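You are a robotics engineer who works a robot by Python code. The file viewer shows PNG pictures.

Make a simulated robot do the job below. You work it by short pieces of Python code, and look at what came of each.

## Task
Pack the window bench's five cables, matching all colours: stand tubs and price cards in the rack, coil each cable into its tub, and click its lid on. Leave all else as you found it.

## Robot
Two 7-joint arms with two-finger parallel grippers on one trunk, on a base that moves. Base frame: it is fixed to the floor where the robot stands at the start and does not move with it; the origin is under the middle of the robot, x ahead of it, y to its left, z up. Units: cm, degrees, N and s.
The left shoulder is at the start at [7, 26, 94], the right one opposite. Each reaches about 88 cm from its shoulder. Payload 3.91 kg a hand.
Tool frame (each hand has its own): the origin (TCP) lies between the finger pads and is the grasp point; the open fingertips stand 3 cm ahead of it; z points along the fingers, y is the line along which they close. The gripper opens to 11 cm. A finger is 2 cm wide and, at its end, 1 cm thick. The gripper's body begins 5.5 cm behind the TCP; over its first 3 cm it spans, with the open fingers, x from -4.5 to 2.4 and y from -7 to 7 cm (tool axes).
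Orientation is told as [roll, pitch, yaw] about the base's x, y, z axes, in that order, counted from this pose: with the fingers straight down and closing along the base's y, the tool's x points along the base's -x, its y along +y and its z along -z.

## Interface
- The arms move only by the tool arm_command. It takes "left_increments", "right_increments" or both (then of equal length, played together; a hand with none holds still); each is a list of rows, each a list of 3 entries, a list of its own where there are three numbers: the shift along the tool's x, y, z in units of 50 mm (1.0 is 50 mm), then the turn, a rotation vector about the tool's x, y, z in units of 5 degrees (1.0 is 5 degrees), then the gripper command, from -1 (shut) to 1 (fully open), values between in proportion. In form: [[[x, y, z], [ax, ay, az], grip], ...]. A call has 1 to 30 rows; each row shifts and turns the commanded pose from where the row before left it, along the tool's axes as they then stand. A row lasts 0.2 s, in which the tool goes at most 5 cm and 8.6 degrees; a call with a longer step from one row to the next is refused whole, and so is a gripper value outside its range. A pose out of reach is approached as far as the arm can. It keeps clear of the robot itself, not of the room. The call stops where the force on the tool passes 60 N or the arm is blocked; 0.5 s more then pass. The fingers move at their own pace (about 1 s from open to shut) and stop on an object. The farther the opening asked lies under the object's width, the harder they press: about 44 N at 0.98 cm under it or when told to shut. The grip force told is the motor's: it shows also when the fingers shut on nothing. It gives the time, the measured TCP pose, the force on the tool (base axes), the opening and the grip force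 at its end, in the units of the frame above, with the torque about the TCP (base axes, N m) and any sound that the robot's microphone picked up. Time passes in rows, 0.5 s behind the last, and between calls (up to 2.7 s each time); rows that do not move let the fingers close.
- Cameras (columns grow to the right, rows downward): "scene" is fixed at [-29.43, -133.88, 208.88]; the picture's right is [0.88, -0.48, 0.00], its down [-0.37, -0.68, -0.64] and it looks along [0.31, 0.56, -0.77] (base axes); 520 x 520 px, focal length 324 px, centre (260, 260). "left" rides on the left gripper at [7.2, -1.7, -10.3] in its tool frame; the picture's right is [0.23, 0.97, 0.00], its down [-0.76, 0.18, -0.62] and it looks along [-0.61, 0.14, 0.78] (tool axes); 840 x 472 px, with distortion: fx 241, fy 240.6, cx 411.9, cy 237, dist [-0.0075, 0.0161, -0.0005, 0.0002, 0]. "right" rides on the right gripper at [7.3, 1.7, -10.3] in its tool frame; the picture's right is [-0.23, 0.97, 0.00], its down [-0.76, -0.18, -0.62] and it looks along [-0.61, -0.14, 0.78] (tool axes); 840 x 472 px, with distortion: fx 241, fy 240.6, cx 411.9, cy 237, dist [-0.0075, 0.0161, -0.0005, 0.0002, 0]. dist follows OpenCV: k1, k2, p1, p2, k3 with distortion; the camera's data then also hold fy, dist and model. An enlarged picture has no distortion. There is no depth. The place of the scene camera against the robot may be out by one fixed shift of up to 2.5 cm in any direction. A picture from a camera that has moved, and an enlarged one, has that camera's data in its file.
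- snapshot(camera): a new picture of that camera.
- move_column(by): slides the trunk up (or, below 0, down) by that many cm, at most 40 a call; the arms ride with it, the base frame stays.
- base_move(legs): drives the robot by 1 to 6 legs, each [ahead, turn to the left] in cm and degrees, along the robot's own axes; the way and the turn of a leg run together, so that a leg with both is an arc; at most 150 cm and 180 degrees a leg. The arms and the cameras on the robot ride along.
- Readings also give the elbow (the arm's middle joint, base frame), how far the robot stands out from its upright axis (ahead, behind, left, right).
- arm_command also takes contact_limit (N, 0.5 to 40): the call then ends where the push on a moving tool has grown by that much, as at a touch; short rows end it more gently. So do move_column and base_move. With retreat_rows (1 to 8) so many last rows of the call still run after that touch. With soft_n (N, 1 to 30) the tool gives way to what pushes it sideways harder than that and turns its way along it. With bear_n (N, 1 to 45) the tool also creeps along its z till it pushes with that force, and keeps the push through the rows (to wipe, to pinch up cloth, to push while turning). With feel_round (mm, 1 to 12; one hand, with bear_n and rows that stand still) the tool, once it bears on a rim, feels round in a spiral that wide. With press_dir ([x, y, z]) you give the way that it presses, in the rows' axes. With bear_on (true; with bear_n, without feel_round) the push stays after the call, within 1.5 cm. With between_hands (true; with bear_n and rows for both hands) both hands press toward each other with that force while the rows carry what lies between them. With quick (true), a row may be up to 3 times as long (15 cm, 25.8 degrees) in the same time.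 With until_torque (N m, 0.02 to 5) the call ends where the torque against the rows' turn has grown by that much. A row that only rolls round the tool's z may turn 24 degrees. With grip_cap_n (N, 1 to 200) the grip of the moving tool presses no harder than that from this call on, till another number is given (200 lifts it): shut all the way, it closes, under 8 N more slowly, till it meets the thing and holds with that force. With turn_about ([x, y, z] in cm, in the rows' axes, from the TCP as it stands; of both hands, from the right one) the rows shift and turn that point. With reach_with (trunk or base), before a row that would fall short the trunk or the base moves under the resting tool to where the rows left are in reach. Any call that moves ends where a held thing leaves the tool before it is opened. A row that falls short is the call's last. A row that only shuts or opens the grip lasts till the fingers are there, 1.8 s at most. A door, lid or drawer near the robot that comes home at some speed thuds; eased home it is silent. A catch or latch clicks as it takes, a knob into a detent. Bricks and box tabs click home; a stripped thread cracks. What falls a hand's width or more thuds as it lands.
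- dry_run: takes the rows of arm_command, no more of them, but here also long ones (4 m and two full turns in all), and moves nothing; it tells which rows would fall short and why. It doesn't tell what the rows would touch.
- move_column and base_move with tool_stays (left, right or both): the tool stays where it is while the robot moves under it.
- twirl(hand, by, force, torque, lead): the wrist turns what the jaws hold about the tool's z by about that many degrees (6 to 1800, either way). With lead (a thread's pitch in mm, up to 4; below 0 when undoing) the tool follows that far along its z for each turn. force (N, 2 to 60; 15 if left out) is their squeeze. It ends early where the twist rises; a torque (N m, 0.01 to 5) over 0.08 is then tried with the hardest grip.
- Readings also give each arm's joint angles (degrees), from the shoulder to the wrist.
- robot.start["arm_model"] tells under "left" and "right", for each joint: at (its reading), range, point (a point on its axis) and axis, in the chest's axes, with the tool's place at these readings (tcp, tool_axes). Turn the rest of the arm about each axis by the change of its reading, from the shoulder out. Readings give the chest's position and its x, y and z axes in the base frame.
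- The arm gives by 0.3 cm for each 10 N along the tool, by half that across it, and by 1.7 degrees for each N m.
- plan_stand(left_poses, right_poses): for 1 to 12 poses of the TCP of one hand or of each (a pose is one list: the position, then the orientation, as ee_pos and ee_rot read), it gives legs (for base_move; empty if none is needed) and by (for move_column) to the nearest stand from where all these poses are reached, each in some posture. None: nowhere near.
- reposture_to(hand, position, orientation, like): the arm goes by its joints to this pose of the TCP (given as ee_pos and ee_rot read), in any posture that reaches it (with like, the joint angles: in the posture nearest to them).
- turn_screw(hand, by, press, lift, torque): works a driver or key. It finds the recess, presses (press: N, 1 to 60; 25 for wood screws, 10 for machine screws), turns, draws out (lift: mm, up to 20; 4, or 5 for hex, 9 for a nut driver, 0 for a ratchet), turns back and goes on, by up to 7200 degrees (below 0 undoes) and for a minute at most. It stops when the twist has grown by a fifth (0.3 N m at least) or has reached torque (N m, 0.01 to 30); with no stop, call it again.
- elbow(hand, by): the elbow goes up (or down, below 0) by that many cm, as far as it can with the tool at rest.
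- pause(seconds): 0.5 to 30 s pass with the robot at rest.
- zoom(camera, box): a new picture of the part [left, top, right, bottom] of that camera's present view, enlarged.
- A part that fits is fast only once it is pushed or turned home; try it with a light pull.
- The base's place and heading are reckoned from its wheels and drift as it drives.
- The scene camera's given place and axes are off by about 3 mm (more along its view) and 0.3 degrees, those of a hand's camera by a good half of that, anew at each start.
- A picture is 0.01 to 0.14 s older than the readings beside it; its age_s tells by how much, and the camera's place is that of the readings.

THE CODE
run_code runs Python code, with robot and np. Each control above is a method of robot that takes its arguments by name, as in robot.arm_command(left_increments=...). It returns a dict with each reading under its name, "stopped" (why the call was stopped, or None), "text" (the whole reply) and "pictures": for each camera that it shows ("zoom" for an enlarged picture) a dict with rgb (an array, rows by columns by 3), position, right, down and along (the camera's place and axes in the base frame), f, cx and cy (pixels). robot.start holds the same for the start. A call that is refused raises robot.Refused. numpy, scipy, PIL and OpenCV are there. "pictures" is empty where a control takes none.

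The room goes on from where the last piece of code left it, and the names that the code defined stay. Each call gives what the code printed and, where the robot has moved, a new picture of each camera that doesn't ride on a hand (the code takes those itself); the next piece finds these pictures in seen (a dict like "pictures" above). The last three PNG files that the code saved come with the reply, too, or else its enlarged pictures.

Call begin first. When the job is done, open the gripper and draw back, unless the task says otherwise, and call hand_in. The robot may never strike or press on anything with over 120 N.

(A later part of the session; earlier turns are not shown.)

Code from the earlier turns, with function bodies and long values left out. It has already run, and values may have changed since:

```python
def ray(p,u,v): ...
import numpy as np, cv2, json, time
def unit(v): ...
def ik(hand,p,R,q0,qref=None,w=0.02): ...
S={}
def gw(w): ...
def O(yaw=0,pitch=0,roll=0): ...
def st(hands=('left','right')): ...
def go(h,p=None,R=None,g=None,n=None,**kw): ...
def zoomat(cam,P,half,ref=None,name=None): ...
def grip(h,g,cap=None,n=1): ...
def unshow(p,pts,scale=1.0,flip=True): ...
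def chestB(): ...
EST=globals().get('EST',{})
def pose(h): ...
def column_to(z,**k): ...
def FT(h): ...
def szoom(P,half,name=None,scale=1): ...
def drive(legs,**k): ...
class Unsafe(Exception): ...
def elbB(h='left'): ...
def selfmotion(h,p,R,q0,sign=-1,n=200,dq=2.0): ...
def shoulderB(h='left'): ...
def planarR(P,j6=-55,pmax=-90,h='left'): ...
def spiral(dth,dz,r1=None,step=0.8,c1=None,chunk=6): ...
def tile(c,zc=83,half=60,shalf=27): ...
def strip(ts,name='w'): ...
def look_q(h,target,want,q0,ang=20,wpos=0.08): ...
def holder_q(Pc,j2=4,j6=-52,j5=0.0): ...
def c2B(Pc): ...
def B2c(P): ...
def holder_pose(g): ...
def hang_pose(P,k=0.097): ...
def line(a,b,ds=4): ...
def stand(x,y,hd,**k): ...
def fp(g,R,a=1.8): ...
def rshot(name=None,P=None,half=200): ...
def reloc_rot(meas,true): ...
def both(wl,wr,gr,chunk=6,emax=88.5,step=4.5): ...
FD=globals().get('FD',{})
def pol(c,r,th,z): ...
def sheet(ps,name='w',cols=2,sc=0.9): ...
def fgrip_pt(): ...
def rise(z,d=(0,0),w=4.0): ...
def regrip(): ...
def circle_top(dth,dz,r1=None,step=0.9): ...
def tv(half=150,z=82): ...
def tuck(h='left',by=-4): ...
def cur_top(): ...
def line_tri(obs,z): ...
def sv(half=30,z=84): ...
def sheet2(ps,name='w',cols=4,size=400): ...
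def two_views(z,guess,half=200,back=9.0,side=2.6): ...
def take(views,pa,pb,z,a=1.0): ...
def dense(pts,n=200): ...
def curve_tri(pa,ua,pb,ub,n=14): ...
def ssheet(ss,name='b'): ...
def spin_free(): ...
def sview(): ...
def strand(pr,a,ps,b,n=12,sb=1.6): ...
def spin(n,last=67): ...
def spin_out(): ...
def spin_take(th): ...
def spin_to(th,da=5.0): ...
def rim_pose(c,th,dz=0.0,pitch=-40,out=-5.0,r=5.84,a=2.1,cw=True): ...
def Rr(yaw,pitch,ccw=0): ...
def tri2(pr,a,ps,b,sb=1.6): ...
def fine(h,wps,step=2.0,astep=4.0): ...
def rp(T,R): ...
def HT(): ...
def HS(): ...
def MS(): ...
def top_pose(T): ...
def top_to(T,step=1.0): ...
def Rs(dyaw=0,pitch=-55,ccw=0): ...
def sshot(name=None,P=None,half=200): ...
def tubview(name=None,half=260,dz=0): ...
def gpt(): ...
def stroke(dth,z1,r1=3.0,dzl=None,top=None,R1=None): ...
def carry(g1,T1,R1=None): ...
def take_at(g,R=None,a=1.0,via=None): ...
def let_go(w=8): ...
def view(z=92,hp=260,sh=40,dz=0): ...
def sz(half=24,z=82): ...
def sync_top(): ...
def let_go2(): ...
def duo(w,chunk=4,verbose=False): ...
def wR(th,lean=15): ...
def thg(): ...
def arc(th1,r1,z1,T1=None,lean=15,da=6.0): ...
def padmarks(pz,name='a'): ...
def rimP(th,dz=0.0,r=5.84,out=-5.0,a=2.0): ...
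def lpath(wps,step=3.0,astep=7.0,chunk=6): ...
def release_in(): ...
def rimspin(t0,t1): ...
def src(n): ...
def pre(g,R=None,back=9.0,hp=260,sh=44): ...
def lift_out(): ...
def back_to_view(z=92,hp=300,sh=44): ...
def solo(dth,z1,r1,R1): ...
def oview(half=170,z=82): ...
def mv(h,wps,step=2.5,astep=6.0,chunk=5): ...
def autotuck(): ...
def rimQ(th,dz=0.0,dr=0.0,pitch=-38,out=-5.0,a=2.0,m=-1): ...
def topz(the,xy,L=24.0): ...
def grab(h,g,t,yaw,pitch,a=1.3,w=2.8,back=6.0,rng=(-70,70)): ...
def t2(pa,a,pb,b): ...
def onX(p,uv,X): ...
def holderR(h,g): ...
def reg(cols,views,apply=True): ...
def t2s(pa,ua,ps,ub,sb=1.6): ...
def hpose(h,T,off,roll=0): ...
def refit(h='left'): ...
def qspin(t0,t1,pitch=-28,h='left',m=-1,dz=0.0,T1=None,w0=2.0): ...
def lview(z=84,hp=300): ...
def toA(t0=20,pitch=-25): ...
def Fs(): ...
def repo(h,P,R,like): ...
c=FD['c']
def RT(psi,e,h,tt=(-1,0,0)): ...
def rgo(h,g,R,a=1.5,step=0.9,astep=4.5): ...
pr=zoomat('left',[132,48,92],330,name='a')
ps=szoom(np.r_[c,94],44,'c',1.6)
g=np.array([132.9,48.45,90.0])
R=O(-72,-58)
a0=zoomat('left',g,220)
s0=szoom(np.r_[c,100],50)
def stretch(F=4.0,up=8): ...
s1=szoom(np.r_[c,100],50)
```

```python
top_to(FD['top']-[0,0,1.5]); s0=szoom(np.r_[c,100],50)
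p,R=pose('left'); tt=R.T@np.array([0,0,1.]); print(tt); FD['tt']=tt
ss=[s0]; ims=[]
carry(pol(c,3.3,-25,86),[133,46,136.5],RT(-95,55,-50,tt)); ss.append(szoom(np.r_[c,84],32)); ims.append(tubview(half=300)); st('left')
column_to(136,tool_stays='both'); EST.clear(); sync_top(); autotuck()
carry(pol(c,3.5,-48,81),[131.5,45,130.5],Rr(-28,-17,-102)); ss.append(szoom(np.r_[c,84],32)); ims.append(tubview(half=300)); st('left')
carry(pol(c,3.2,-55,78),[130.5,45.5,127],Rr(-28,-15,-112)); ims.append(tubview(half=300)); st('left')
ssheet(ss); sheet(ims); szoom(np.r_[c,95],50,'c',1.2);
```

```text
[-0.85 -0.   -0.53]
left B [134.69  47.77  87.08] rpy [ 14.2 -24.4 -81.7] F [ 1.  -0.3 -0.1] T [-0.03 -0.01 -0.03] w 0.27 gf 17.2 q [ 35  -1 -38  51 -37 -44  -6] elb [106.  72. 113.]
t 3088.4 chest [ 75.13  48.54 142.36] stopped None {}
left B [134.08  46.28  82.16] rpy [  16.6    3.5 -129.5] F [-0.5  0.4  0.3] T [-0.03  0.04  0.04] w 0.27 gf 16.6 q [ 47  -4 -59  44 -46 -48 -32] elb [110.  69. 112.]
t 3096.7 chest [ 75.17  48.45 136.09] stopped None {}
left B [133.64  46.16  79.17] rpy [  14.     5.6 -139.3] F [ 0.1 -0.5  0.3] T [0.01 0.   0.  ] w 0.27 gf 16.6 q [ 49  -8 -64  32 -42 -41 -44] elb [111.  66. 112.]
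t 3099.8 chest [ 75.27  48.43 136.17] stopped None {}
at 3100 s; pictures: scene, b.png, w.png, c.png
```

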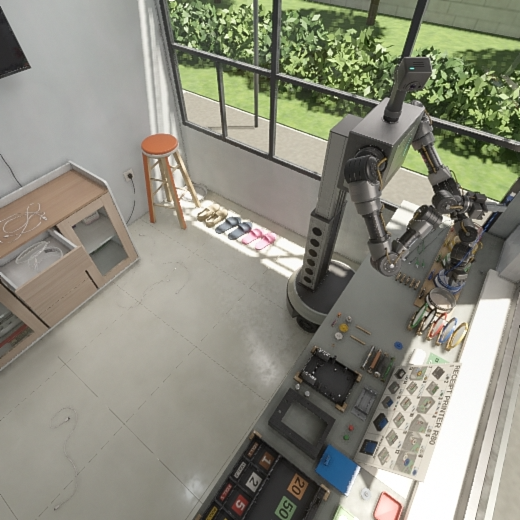

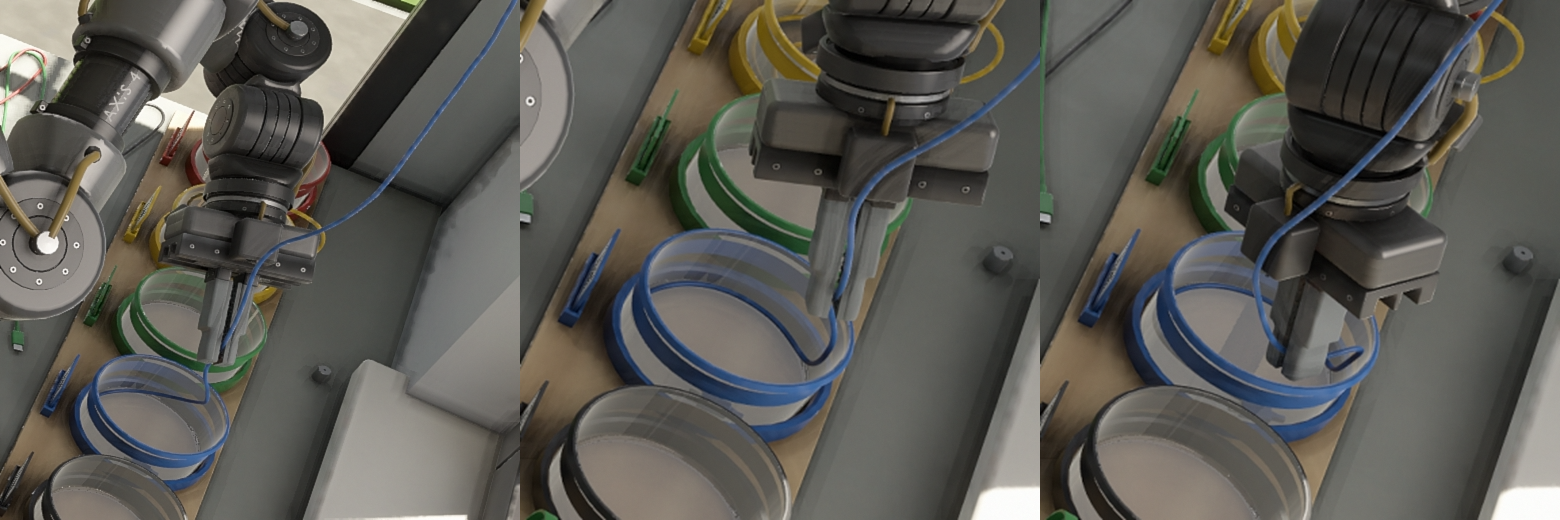

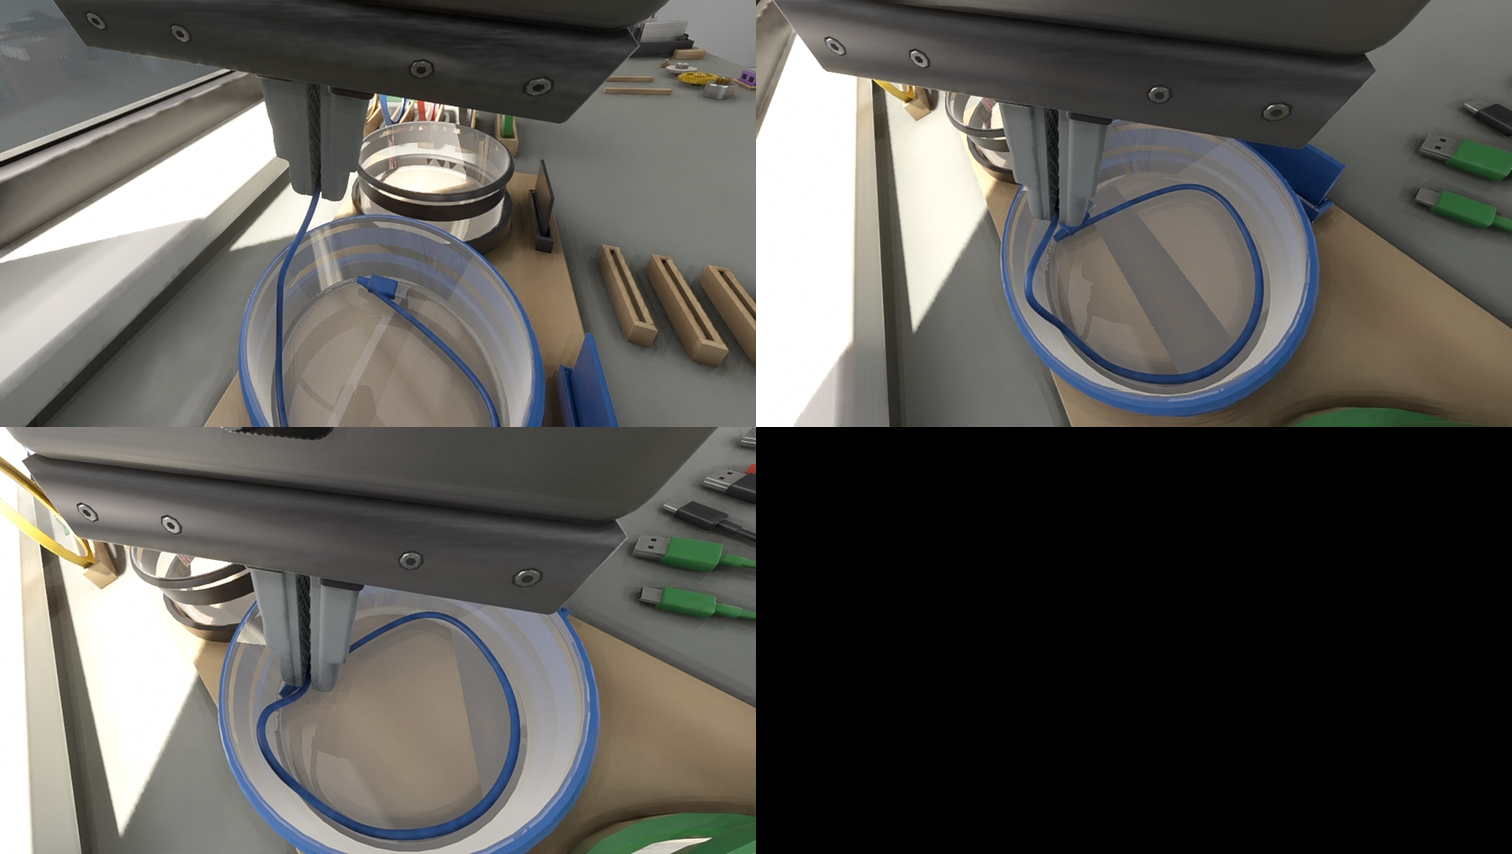

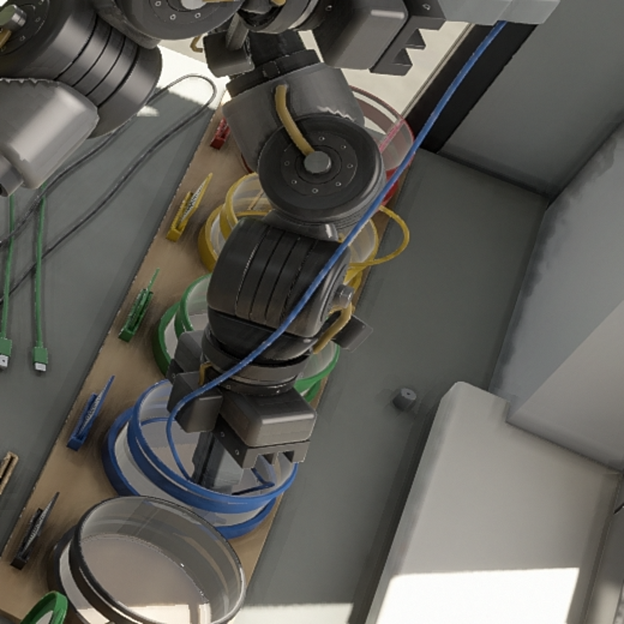

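```python
ims=[]
for g,R,T in [(pol(c,3.3,-80,78.4),Rr(-28,-15,-122),[129.5,46,127]),(pol(c,3.3,-100,78.2),Rr(-28,-15,-132),[128.5,47,127])]:
    carry(g,T,R); ims.append(tubview(half=300)); st('left')
sheet(ims); szoom(np.r_[c,88],40,'c',1.2);
```

```text
left B [132.37  45.52  79.55] rpy [  12.7    7.8 -149.2] F [ 0.7 -0.7 -0.5] T [-0.03 -0.02 -0.01] w 0.27 gf 16.8 q [ 49  -7 -68  37 -46 -41 -47] elb [111.  67. 112.]
t 3101.3 chest [ 75.27  48.37 136.17] stopped None {}
left B [131.2   45.61  79.41] rpy [  11.3   10.  -159. ] F [-0.1  0.9 -0.4] T [0. 0. 0.] w 0.27 gf 16.5 q [ 48  -5 -72  42 -47 -41 -51] elb [111.  68. 112.]
t 3102.3 chest [ 75.28  48.4  136.17] stopped None {}
at 3102 s; pictures: scene, w.png, c.png
```

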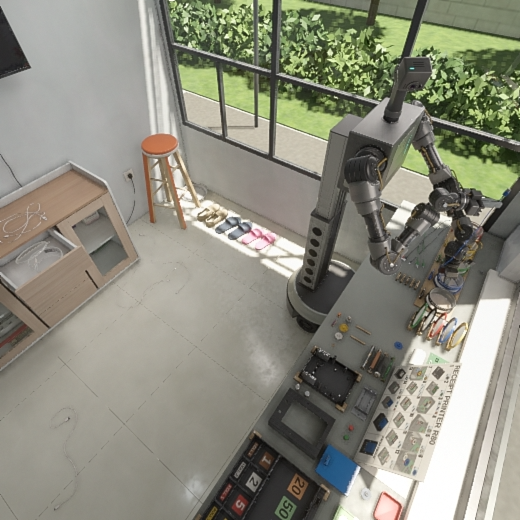

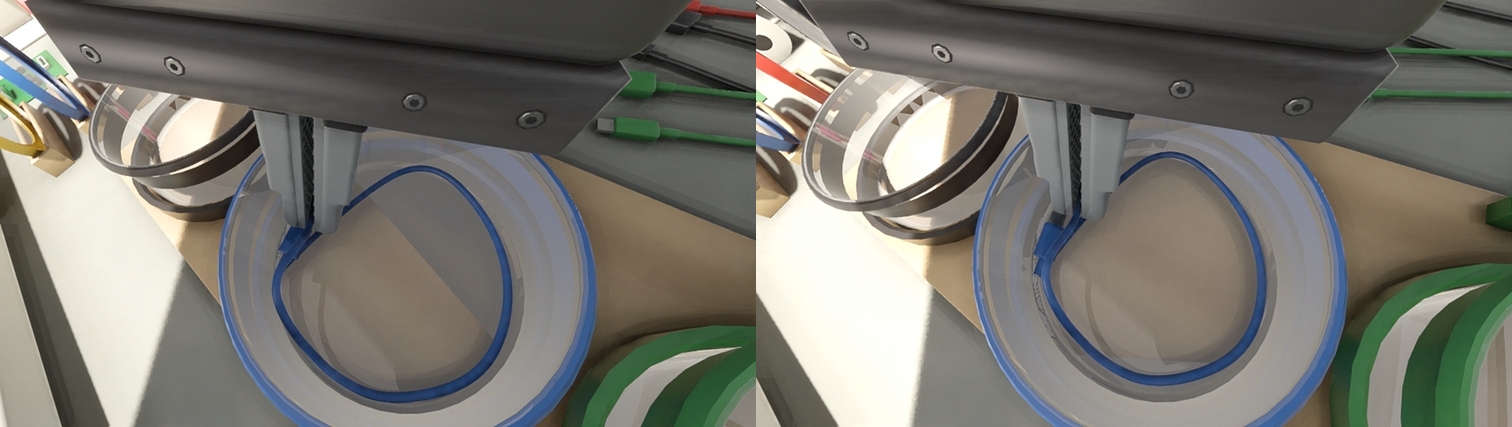

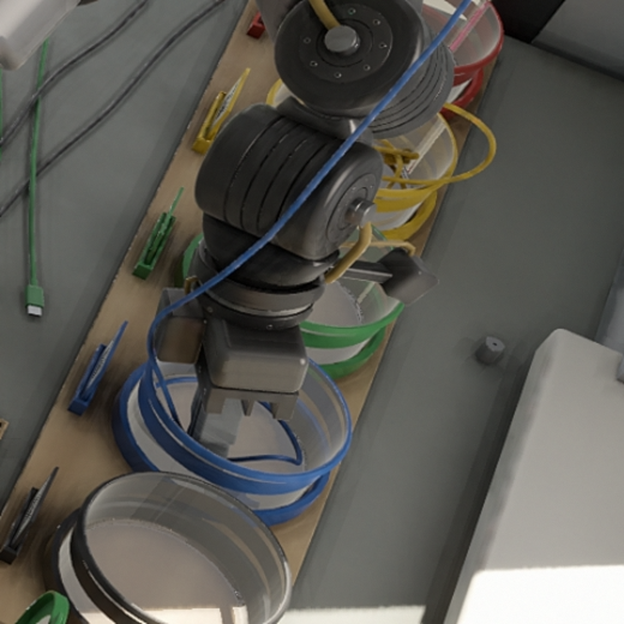

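```python
def release(ims=None):
    h=HS(); grip(h,gw(0.65),n=2); grip(h,gw(1.3),n=1); p,R=pose(h); d=unit(np.r_[R[:2,0],0]); c3=np.r_[FD['c'],p[2]]
    mv(h,[(p+0.8*d+0.25*(c3-p)+[0,0,4.2],R)],step=0.8,chunk=8)
    if ims is not None: ims.append(tubview(half=300))
    mv(h,[(p+5*d+0.25*(c3-p)+[0,0,6.5],R,gw(3))],step=1.2,chunk=8)
    if ims is not None: ims.append(tubview(half=300))
ims=[]; release(ims); s0=szoom(np.r_[c,88],40)
mv('left',[([137,56,88],Rr(-28,-18,-85)),([129,61,91],Rr(-28,-30,-40),gw(9))],step=2,astep=7,chunk=8)
column_to(142.5,tool_stays='both'); EST.clear(); sync_top()
mv('left',[([117,57,95],O(-22,-48))],step=2.5,astep=7); tuck('left',-3)
sheet(ims); pr=zoomat('left',[130,48,87],300,name='a'); ps=szoom(np.r_[c,88],36,'c',1.6); st()
```

```text
tuck left [ 78.8  80.1 105.5] -> [ 78.8  80.1 105.5] [ -9  11 -38 114  18 -53   0]
left B [117.    56.99  95.08] rpy [  0.1 -48.  -22.1] F [-0.4  0.3 -0.3] T [ 0.   -0.01  0.  ] w 9.01 gf 0.0 q [ -9  11 -38 114  18 -53   0] elb [ 79.  80. 106.]
right B [127.3   46.18 126.89] rpy [ 15.  -89.6  15.7] F [ 0.3 -1.2 -0.6] T [0.02 0.04 0.03] w 0.27 gf 12.8 q [ 24  15 -51 129  22 -49  12] elb [ 98.  15. 109.]
t 3119.2 chest [ 75.3   48.57 142.66] stopped None {}
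at 3120 s; pictures: scene, w.png, a.png, c.png
```

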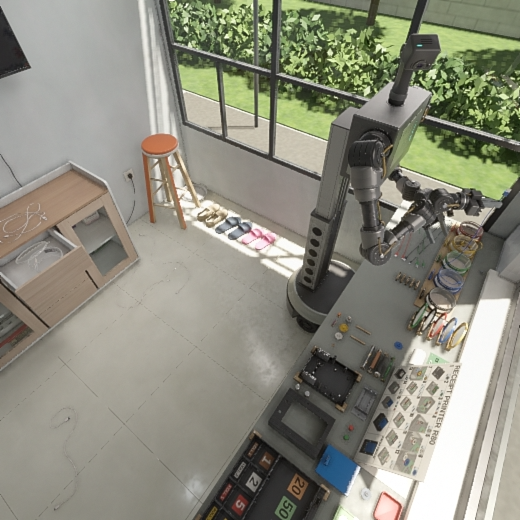

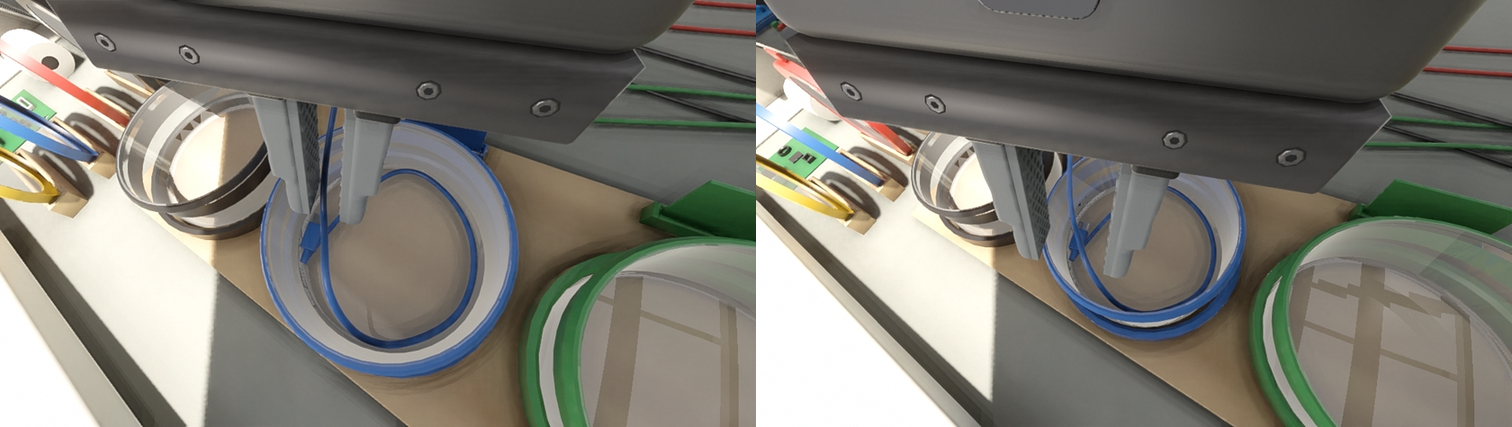

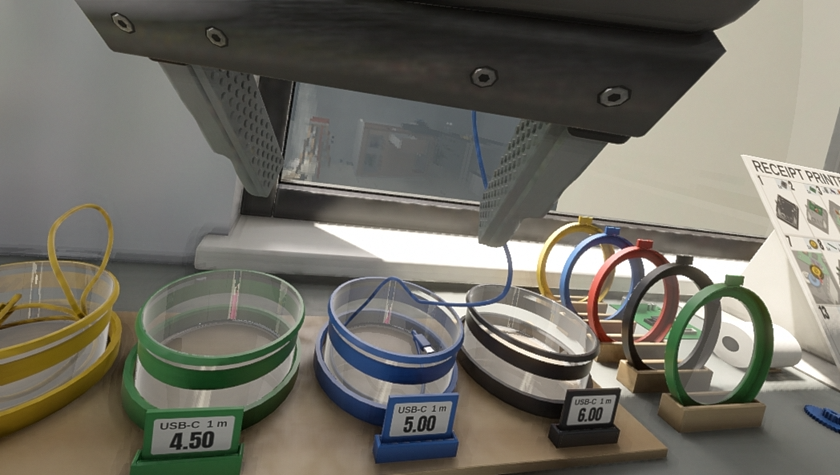

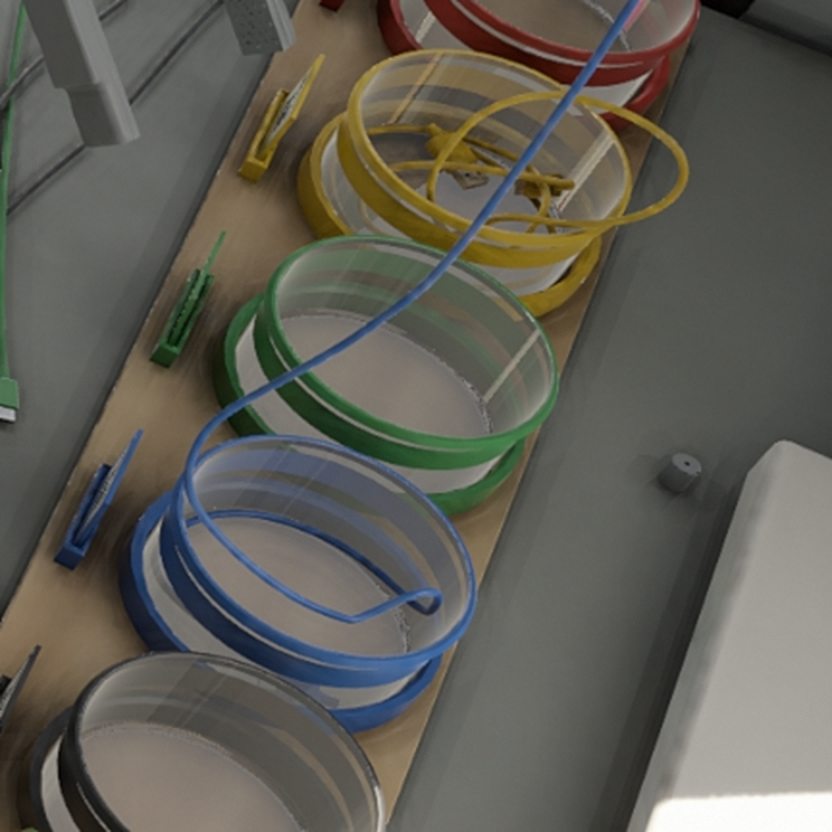

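```python
print(src('ik')); print(src('fk_all')); print(src('margin')); print(src('both')); print(src('path')); print(src('mkrows')); print(src('send')); print(src('warn'))
```

```text
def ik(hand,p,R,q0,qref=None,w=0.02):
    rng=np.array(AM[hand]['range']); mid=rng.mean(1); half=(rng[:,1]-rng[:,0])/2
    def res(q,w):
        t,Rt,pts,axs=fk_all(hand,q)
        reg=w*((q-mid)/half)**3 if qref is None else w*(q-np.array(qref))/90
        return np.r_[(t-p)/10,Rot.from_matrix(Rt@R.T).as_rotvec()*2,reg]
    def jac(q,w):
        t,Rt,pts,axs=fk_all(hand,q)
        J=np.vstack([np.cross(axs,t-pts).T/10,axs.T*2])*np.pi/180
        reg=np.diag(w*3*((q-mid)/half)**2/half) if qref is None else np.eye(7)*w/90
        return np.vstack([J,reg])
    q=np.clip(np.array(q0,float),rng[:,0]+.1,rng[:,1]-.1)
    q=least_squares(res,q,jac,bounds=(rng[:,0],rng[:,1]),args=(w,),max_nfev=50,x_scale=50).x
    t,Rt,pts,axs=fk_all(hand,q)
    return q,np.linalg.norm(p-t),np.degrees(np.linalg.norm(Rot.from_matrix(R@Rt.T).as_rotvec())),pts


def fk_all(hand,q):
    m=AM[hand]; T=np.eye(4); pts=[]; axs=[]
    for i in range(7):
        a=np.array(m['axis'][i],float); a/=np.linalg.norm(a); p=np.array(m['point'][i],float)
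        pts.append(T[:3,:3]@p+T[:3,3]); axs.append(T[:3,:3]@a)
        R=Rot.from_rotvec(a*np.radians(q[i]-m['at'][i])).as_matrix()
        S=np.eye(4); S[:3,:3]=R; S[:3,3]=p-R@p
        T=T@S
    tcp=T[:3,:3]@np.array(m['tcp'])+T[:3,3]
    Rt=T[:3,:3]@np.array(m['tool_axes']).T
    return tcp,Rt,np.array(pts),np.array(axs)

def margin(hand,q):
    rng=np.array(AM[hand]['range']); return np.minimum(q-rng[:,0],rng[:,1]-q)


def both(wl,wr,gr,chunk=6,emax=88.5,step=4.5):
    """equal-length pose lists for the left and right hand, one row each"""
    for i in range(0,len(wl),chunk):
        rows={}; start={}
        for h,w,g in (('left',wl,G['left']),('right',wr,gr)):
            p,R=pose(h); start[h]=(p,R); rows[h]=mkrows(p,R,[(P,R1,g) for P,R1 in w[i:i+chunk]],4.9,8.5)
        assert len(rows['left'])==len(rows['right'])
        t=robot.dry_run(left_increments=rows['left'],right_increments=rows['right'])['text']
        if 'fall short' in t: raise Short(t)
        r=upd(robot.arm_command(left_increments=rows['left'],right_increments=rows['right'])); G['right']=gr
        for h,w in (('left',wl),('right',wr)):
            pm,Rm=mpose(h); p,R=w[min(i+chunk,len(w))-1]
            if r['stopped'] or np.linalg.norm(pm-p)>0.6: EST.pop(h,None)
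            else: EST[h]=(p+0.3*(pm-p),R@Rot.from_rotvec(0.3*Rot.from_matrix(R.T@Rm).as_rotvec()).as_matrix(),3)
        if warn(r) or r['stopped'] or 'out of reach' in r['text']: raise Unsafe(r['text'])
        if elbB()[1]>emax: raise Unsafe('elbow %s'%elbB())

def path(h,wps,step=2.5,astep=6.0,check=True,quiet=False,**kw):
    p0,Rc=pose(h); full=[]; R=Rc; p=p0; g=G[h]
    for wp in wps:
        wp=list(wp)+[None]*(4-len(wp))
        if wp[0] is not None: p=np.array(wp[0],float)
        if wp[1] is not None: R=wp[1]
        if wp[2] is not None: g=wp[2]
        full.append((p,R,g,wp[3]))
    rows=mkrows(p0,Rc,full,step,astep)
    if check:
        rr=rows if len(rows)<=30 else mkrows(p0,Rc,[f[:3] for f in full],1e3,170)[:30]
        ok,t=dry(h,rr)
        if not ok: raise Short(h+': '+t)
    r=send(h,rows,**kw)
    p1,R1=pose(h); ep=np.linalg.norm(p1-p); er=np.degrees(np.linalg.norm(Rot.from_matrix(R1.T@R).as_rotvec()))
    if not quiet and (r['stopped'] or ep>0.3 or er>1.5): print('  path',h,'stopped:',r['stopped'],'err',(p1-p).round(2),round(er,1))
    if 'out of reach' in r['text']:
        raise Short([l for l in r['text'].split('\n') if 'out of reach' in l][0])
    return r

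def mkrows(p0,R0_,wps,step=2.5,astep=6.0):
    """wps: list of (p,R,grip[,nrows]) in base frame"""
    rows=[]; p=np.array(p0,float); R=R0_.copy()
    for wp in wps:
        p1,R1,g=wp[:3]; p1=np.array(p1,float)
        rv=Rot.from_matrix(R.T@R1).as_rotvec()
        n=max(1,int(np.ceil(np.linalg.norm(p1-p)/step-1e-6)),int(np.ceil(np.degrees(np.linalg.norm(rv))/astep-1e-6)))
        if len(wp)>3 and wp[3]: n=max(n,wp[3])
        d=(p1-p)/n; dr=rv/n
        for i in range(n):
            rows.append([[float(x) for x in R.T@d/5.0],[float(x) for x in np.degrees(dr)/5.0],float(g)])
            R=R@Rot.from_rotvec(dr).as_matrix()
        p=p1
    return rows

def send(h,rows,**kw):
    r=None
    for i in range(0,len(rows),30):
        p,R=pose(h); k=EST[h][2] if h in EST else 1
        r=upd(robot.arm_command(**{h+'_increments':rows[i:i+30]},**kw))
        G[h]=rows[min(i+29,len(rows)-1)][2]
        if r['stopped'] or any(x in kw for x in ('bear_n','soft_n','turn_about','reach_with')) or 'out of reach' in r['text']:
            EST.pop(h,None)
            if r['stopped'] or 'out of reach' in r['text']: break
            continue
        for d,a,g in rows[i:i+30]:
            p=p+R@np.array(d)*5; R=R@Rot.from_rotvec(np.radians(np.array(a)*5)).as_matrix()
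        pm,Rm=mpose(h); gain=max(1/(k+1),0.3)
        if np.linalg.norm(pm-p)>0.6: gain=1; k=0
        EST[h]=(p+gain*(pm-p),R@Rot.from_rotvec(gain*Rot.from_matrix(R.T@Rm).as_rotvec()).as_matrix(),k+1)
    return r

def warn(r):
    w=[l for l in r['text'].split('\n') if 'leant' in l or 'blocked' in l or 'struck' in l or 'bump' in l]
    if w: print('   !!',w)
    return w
at 3120 s; pictures: none, as the robot has not moved
```

```python
xs=[24,28,32,40,50,60,66,70,74]
for el in (0,12):
  print('elev',el)
  for z in (30,20,10,0,-10,-20,-30):
    row=[]
    for x in xs:
        best=None
        for q0 in ([40,40,-40,110,-40,10,60],[10,60,-20,125,0,0,60],[70,30,-60,60,-50,30,60]):
            R=O(-90,-90-el); q,ep,er,pts=ik('left',np.array([x,-2,z]),R,q0,qref=[30,30,-40,100,-20,0,60])
            if best is None or ep+er/3<best[1]+best[2]/3-0.05: best=(q,ep,er,pts)
        q,ep,er,pts=best
        row.append('  ---------------- ' if ep>0.3 or er>1 else 'e%3d 5:%3d 6:%3d 7:%3d'%(pts[3][1],q[4],q[5],q[6]))
    print('%4d'%z,'|'.join(row))
```

```text
elev 0
  30 e 39 5:-49 6:  0 7:148|e 39 5:-50 6:  2 7:139|e 38 5:-51 6:  5 7:131|e 37 5:-52 6: 11 7:116|e 35 5:-54 6: 20 7: 97|e 32 5:-50 6: 38 7: 82|e 28 5:-27 6: 60 7: 93|  ---------------- |  ---------------- 
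  20 e 47 5:-11 6:-13 7:141|e 41 5:-43 6: -7 7:138|e 41 5:-45 6: -3 7:129|e 40 5:-47 6:  5 7:113|e 37 5:-50 6: 15 7: 95|e 34 5:-51 6: 28 7: 79|e 32 5:-43 6: 44 7: 75|e 28 5:-26 6: 60 7: 85|  ---------------- 
  10   ---------------- |  ---------------- |e 42 5:-40 6:-11 7:119|e 41 5:-42 6:  0 7:104|e 39 5:-46 6: 12 7: 89|e 36 5:-48 6: 24 7: 74|e 34 5:-45 6: 37 7: 68|e 31 5:-35 6: 50 7: 71|e 25 5:-13 6: 68 7: 86
   0   ---------------- |  ---------------- |  ---------------- |e 42 5:-39 6: -1 7: 89|e 40 5:-42 6: 11 7: 78|e 37 5:-45 6: 24 7: 66|e 35 5:-43 6: 36 7: 61|e 32 5:-35 6: 48 7: 62|e 27 5:-17 6: 63 7: 74
 -10   ---------------- |  ---------------- |e 43 5:-34 6:-11 7: 74|e 43 5:-36 6:  0 7: 71|e 41 5:-39 6: 13 7: 65|e 37 5:-41 6: 27 7: 57|e 35 5:-38 6: 39 7: 53|e 31 5:-30 6: 51 7: 57|e 25 5:-11 6: 67 7: 71
 -20 e 47 5: -7 6:-14 7: 41|e 44 5:-30 6: -8 7: 50|e 44 5:-31 6: -3 7: 52|e 43 5:-33 6:  6 7: 53|e 41 5:-36 6: 18 7: 51|e 37 5:-37 6: 33 7: 46|e 33 5:-30 6: 46 7: 48|e 29 5:-18 6: 59 7: 56|  ---------------- 
 -30 e 45 5:-25 6:  0 7: 28|e 45 5:-27 6:  3 7: 32|e 44 5:-28 6:  7 7: 34|e 42 5:-30 6: 15 7: 38|e 39 5:-33 6: 26 7: 38|e 35 5:-29 6: 43 7: 39|e 29 5:-16 6: 60 7: 49|  ---------------- |  ---------------- 
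elev 12
  30 e 39 5:-42 6:-15 7:146|e 39 5:-42 6:-11 7:137|e 38 5:-42 6: -6 7:128|e 37 5:-43 6:  2 7:114|e 35 5:-44 6: 13 7: 98|e 32 5:-44 6: 29 7: 83|e 29 5:-33 6: 47 7: 84|e 23 5: -9 6: 67 7:102|  ---------------- 
  20   ---------------- |e 42 5:-26 6:-21 7:128|e 40 5:-35 6:-13 7:122|e 39 5:-37 6: -2 7:108|e 37 5:-40 6: 11 7: 93|e 34 5:-42 6: 25 7: 79|e 32 5:-39 6: 38 7: 74|e 29 5:-28 6: 52 7: 78|e 21 5:  0 6: 72 7:101
  10   ---------------- |  ---------------- |e 46 5: -3 6:-17 7: 99|e 40 5:-33 6: -3 7: 96|e 38 5:-36 6: 10 7: 84|e 35 5:-39 6: 25 7: 73|e 33 5:-38 6: 36 7: 68|e 31 5:-31 6: 48 7: 69|e 26 5:-15 6: 64 7: 80
   0   ---------------- |  ---------------- |  ---------------- |e 41 5:-30 6:  0 7: 79|e 39 5:-33 6: 13 7: 72|e 36 5:-36 6: 28 7: 64|e 34 5:-35 6: 39 7: 61|e 31 5:-29 6: 50 7: 62|e 26 5:-14 6: 65 7: 72
 -10   ---------------- |  ---------------- |e 42 5:-26 6: -3 7: 61|e 42 5:-28 6:  6 7: 62|e 40 5:-31 6: 19 7: 59|e 36 5:-33 6: 33 7: 55|e 34 5:-30 6: 45 7: 54|e 30 5:-22 6: 56 7: 58|e 22 5: -2 6: 76 7: 74
 -20 e 44 5:-23 6:  1 7: 36|e 44 5:-24 6:  4 7: 40|e 43 5:-24 6:  8 7: 43|e 42 5:-26 6: 16 7: 46|e 39 5:-29 6: 28 7: 47|e 36 5:-28 6: 42 7: 46|e 32 5:-21 6: 56 7: 50|e 26 5: -9 6: 70 7: 59|  ---------------- 
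 -30 e 44 5:-21 6: 16 7: 22|e 44 5:-22 6: 18 7: 26|e 43 5:-23 6: 21 7: 29|e 41 5:-24 6: 28 7: 33|e 38 5:-26 6: 39 7: 36|e 33 5:-19 6: 56 7: 42|e 24 5: -4 6: 76 7: 55|  ---------------- |  ----------------
at 3120 s; pictures: none, as the robot has not moved
```

```python
FD['hyaw']=45; top_to([130,47,129],step=1.0)
g=np.array([130,47,134.0]); Ra=O(-30,-90)
mv('left',[([121,55,106],O(-22,-68)),([122,54,120],O(-26,-85),gw(5)),(g-10*Ra[:,2],Ra)],step=2.5,astep=6); st()
pl=zoomat('left',g,150,name='a'); ps=szoom(g,24,'c',1.6)
```

```text
Traceback (most recent call last):
  File "code399", line 3, in <module>
    mv('left',[([121,55,106],O(-22,-68)),([122,54,120],O(-26,-85),gw(5)),(g-10*Ra[:,2],Ra)],step=2.5,astep=6); st()
    ~~^^^^^^^^^^^^^^^^^^^^^^^^^^^^^^^^^^^^^^^^^^^^^^^^^^^^^^^^^^^^^^^^^^^^^^^^^^^^^^^^^^^^^^^^^^^^^^^^^^^^^^^
Short: left: left hand would fall short: row 2 (row 2: joint 4 at its end (1 is at the shoulder); short by 1.9 cm and 1.0 degrees; the last pose is in reach with the trunk moved by -20.0 cm; with reach_with the robot looks for a place from which the rows are in reach)
at 3129 s; pictures: scene
```

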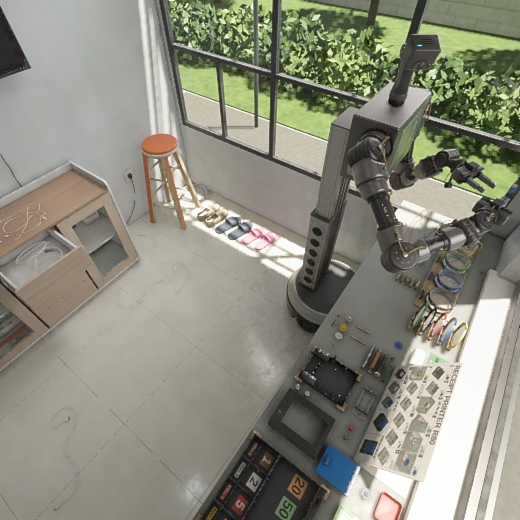

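```python
st(); top_to([134,47,128],step=1.0)
g=np.array([134,47,133.0]); Ra=O(-35,-90)
mv('left',[(g-9*Ra[:,2],Ra)],step=2.0,astep=6); st()
pl=zoomat('left',g,150,name='a'); ps=szoom(g,24,'c',1.6); pr=zoomat('right',g,300,name='b')
```

```text
left B [121.55  52.58 129.28] rpy [  0.3 -88.4 -29. ] F [0.6 0.1 0.3] T [ 0.03  0.02 -0.01] w 4.97 gf 0.0 q [  7   0 -37 142  17 -59 -10] elb [ 89.  73. 105.]
right B [129.63  45.54 129.  ] rpy [ -0.2 -89.7  75.3] F [-0.9  0.2  0.2] T [-0.   -0.01  0.01] w 0.27 gf 13.2 q [ 52  37 -57 109 -22   7  65] elb [108.   2. 125.]
t 3128.9 chest [ 75.29  48.46 142.49] stopped None {}
left B [126.67  52.14 132.97] rpy [-118.9  -90.    83.9] F [-0.   0.6  0. ] T [-0.01  0.02  0.01] w 4.97 gf 0.1 q [ 35  24 -49 135   5 -57  37] elb [104.  87. 115.]
right B [133.58  45.56 128.01] rpy [  2.1 -89.7  71.7] F [ 1.2  0.5 -0.5] T [-0.04 -0.03  0.02] w 0.27 gf 13.3 q [ 54  34 -57 101 -22  10  62] elb [109.   3. 124.]
t 3132.5 chest [ 75.26  48.48 142.49] stopped None {}
at 3134 s; pictures: scene, a.png, c.png, b.png
```

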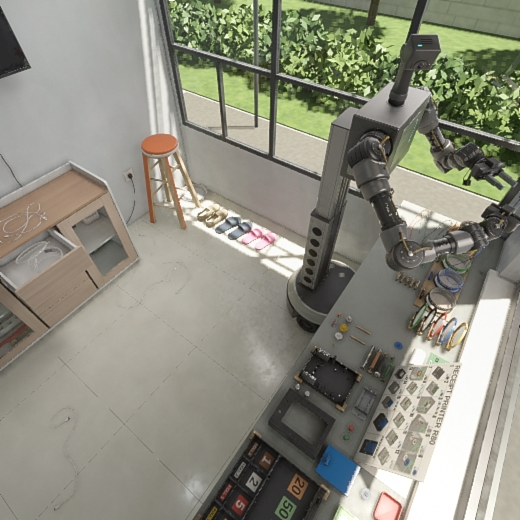

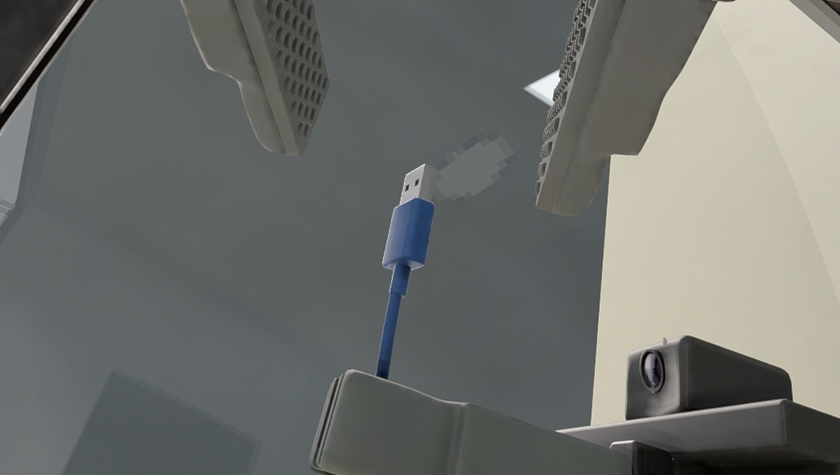

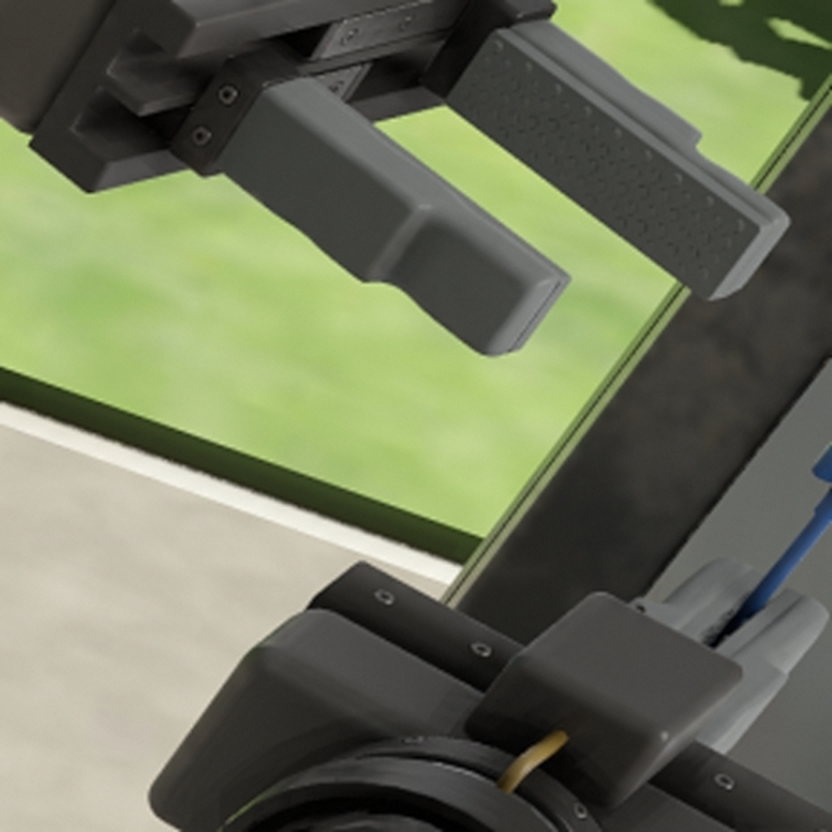

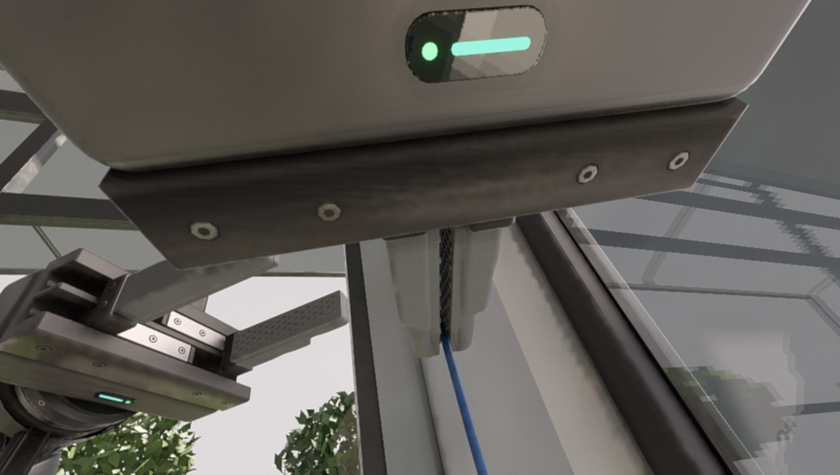

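```python
def onplane(p,uv,P0,n):
    o,d=ray(p,*unshow(p,[uv])[0]); return o+d*((np.array(P0)-o)@n)/(d@n)
pR,RR=pose('right')
for uv in [(384,375),(399,292),(409,235),(420,168)]: print(onplane(pl,uv,pR,RR[:,1]).round(2))
g=onplane(pl,(409,235),pR,RR[:,1])
mv('left',[(fp(g,Ra,2.2)-3*Ra[:,2],Ra,gw(3.2)),(fp(g,Ra,2.2),Ra)],step=1.0,chunk=8); a0=zoomat('left',g,170)
grip('left',-1,cap=20,n=3); st(); a1=zoomat('left',g,170); a2=zoomat('right',g-[0,0,2],260); sheet([a0,a1,a2])
```

```text
[134.04  47.14 129.18]
[134.09  47.29 131.26]
[134.12  47.42 132.86]
[134.18  47.6  134.96]
left B [132.28  48.69 132.84] rpy [-133.6  -90.    98.6] F [0.3 0.4 1.4] T [ 0.    0.   -0.02] w 0.66 gf 23.4 q [ 41  19 -51 123   3 -52  39] elb [107.  85. 116.]
right B [133.58  45.56 128.01] rpy [  2.1 -89.7  71.7] F [-0.1 -0.4 -1.4] T [-0.06  0.04 -0.01] w 0.27 gf 12.9 q [ 54  34 -57 101 -22  10  62] elb [109.   3. 124.]
t 3137.8 chest [ 75.13  48.35 142.56] stopped None {}
at 3138 s; pictures: scene, w.png
```

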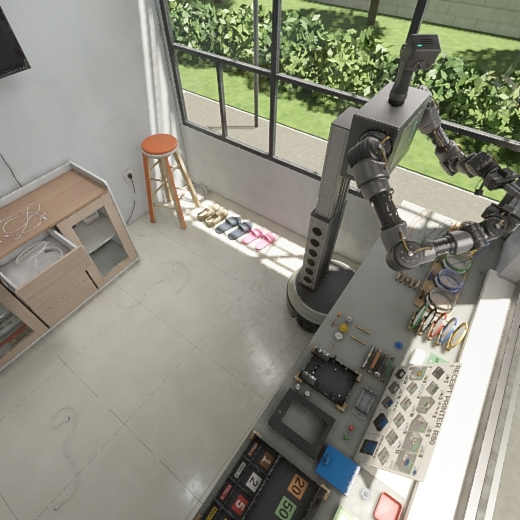

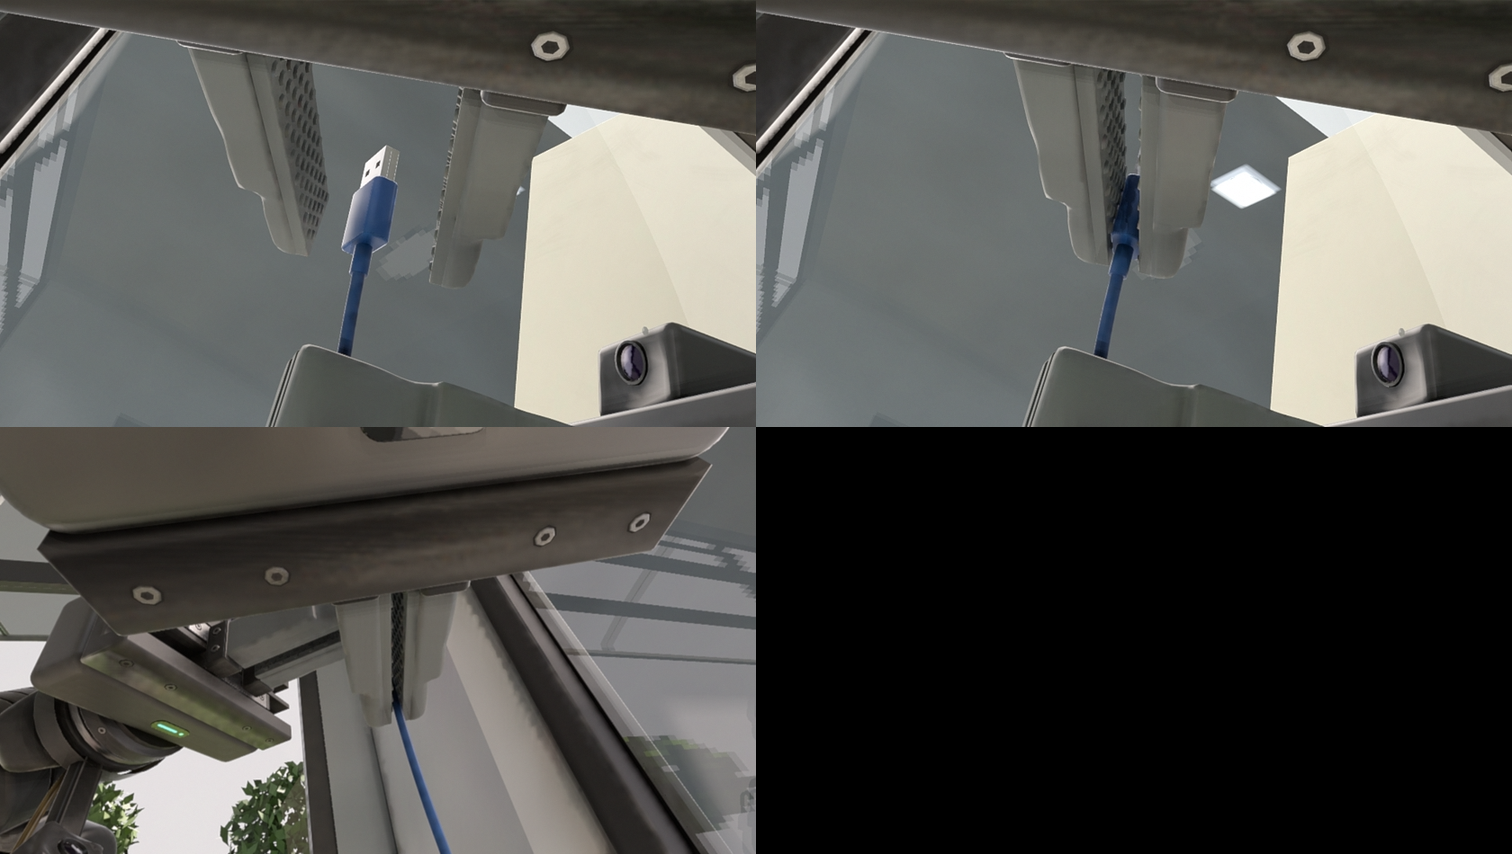

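```python
grip('right',gw(4),n=2); p,R=pose('right')
mv('right',[(p-8*R[:,2],R),([121,30,118],O(50,-85),gw(6))],step=2.5,astep=6)
FD.update(HT='left',hroll=0,hyaw=0,off=np.array([0,0,2.2])); sync_top()
top_to([132,48.5,140],step=1.2); top_to([131.5,48.5,173],step=1.3); s0=szoom(np.r_[c,92],44)
st(); a=zoomat('right',np.r_[c,95],400,name='a'); szoom(np.r_[c,92],44,'c',1.2);
```

```text
left B [129.85  49.47 171.91] rpy [179.9 -60.2 151.1] F [-1.3 -0.3  0.1] T [-0.04 -0.04 -0.04] w 0.66 gf 23.3 q [ 79   5 -36 116  -2 -64  45] elb [120.  76. 138.]
right B [120.98  30.06 118.06] rpy [  0.1 -85.   49.9] F [ 0.2 -0.4 -0.1] T [-0.   -0.02  0.01] w 6.0 gf 0.0 q [ 19  60 -52 129   4  -8  50] elb [ 90.  -9. 123.]
t 3157.4 chest [ 75.19  48.35 142.43] stopped None {}
at 3158 s; pictures: scene, a.png, c.png
```

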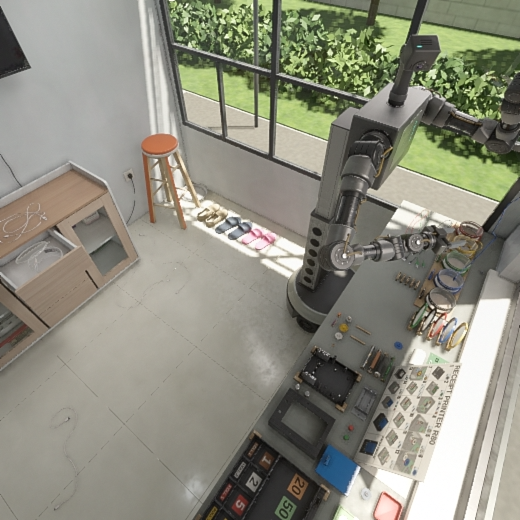

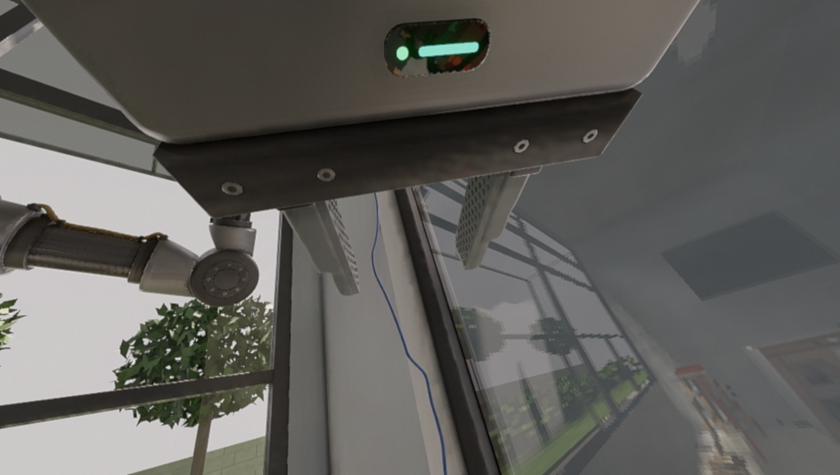

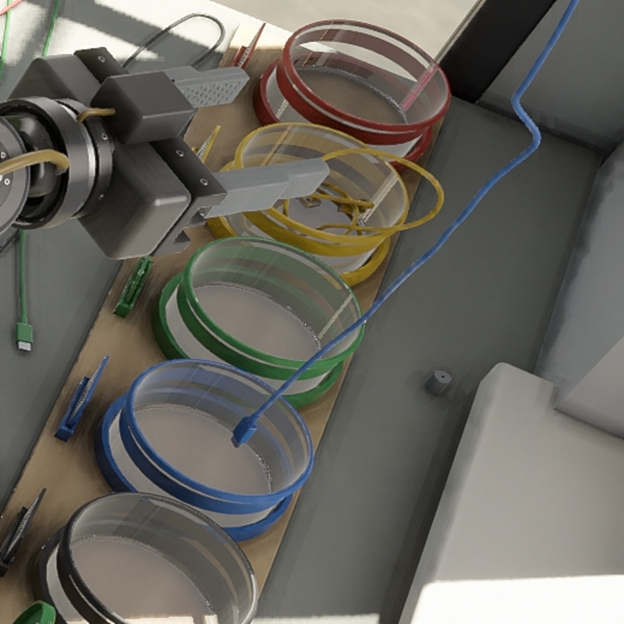

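```python
drive([[-23.0,0.0],[0.0,-15.0]]); sync_top(); st()
def CP(p): return c2B(np.array(p,float))
def CR(R): return chestB()[1]@R
q0=np.array(S['left_joint angles'],float)
for hd_,el in ((-60,20),(-80,18)):
  for ccw in (0,-60,-120,-180,-215):
    R=Rr(hd_,-90-el,ccw); q,ep,er,pts=ik('left',np.array([52,0,28.])-2.2*R[:,2],R,np.r_[q0[:6],np.clip(70+ccw,-170,170)],qref=[70,15,-45,100,-30,0,70+ccw]); print(hd_,el,ccw,q.round(0),round(ep,1),round(er,1),pts[3].round(0))
szoom(FD['top']-[0,0,40],120,'c',1.6);
```

```text
base B [52.13 48.84] heading -14.8 stopped None stands out [58.0, 28.4, 34.9, 65.4]
left B [105.17  36.06 171.89] rpy [179.6 -60.4 136.8] F [-0.5  0.7 -0.3] T [0.03 0.03 0.01] w 0.66 gf 23.6 q [ 79   5 -36 116  -2 -64  45] elb [102.  64. 137.]
right B [ 91.74  19.37 118.28] rpy [  0.1 -85.   35.4] F [ 0.2 -0.4 -0.3] T [0.03 0.01 0.01] w 6.0 gf 0.0 q [ 19  60 -52 129   4  -8  50] elb [ 52. -11. 123.]
t 3161.8 chest [ 52.03  48.7  142.49] stopped None {}
-60 20 0 [ 87.  23. -35. 116. -38. -27. 101.] 0.0 0.0 [43. 39.  1.]
-60 20 -60 [ 87.  23. -35. 116. -38. -27.  41.] 0.0 0.0 [43. 39.  1.]
-60 20 -120 [ 87.  23. -35. 116. -38. -27. -19.] 0.0 0.0 [43. 39.  1.]
-60 20 -180 [ 87.  23. -35. 116. -38. -27. -79.] 0.0 0.0 [43. 39.  1.]
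-60 20 -215 [  87.   23.  -35.  116.  -38.  -27. -114.] 0.0 0.0 [43. 39.  1.]
-80 18 0 [ 85.  23. -32. 104. -38.   3.  98.] 0.0 0.0 [43. 39. -0.]
-80 18 -60 [ 85.  23. -32. 104. -38.   3.  38.] 0.0 0.0 [43. 39. -0.]
-80 18 -120 [ 85.  23. -32. 104. -38.   3. -22.] 0.0 0.0 [43. 39. -0.]
-80 18 -180 [ 85.  23. -32. 104. -38.   3. -82.] 0.0 0.0 [43. 39. -1.]
-80 18 -215 [  85.   23.  -32.  104.  -38.    3. -117.] 0.0 0.0 [43. 39. -1.]
at 3162 s; pictures: scene, c.png
```

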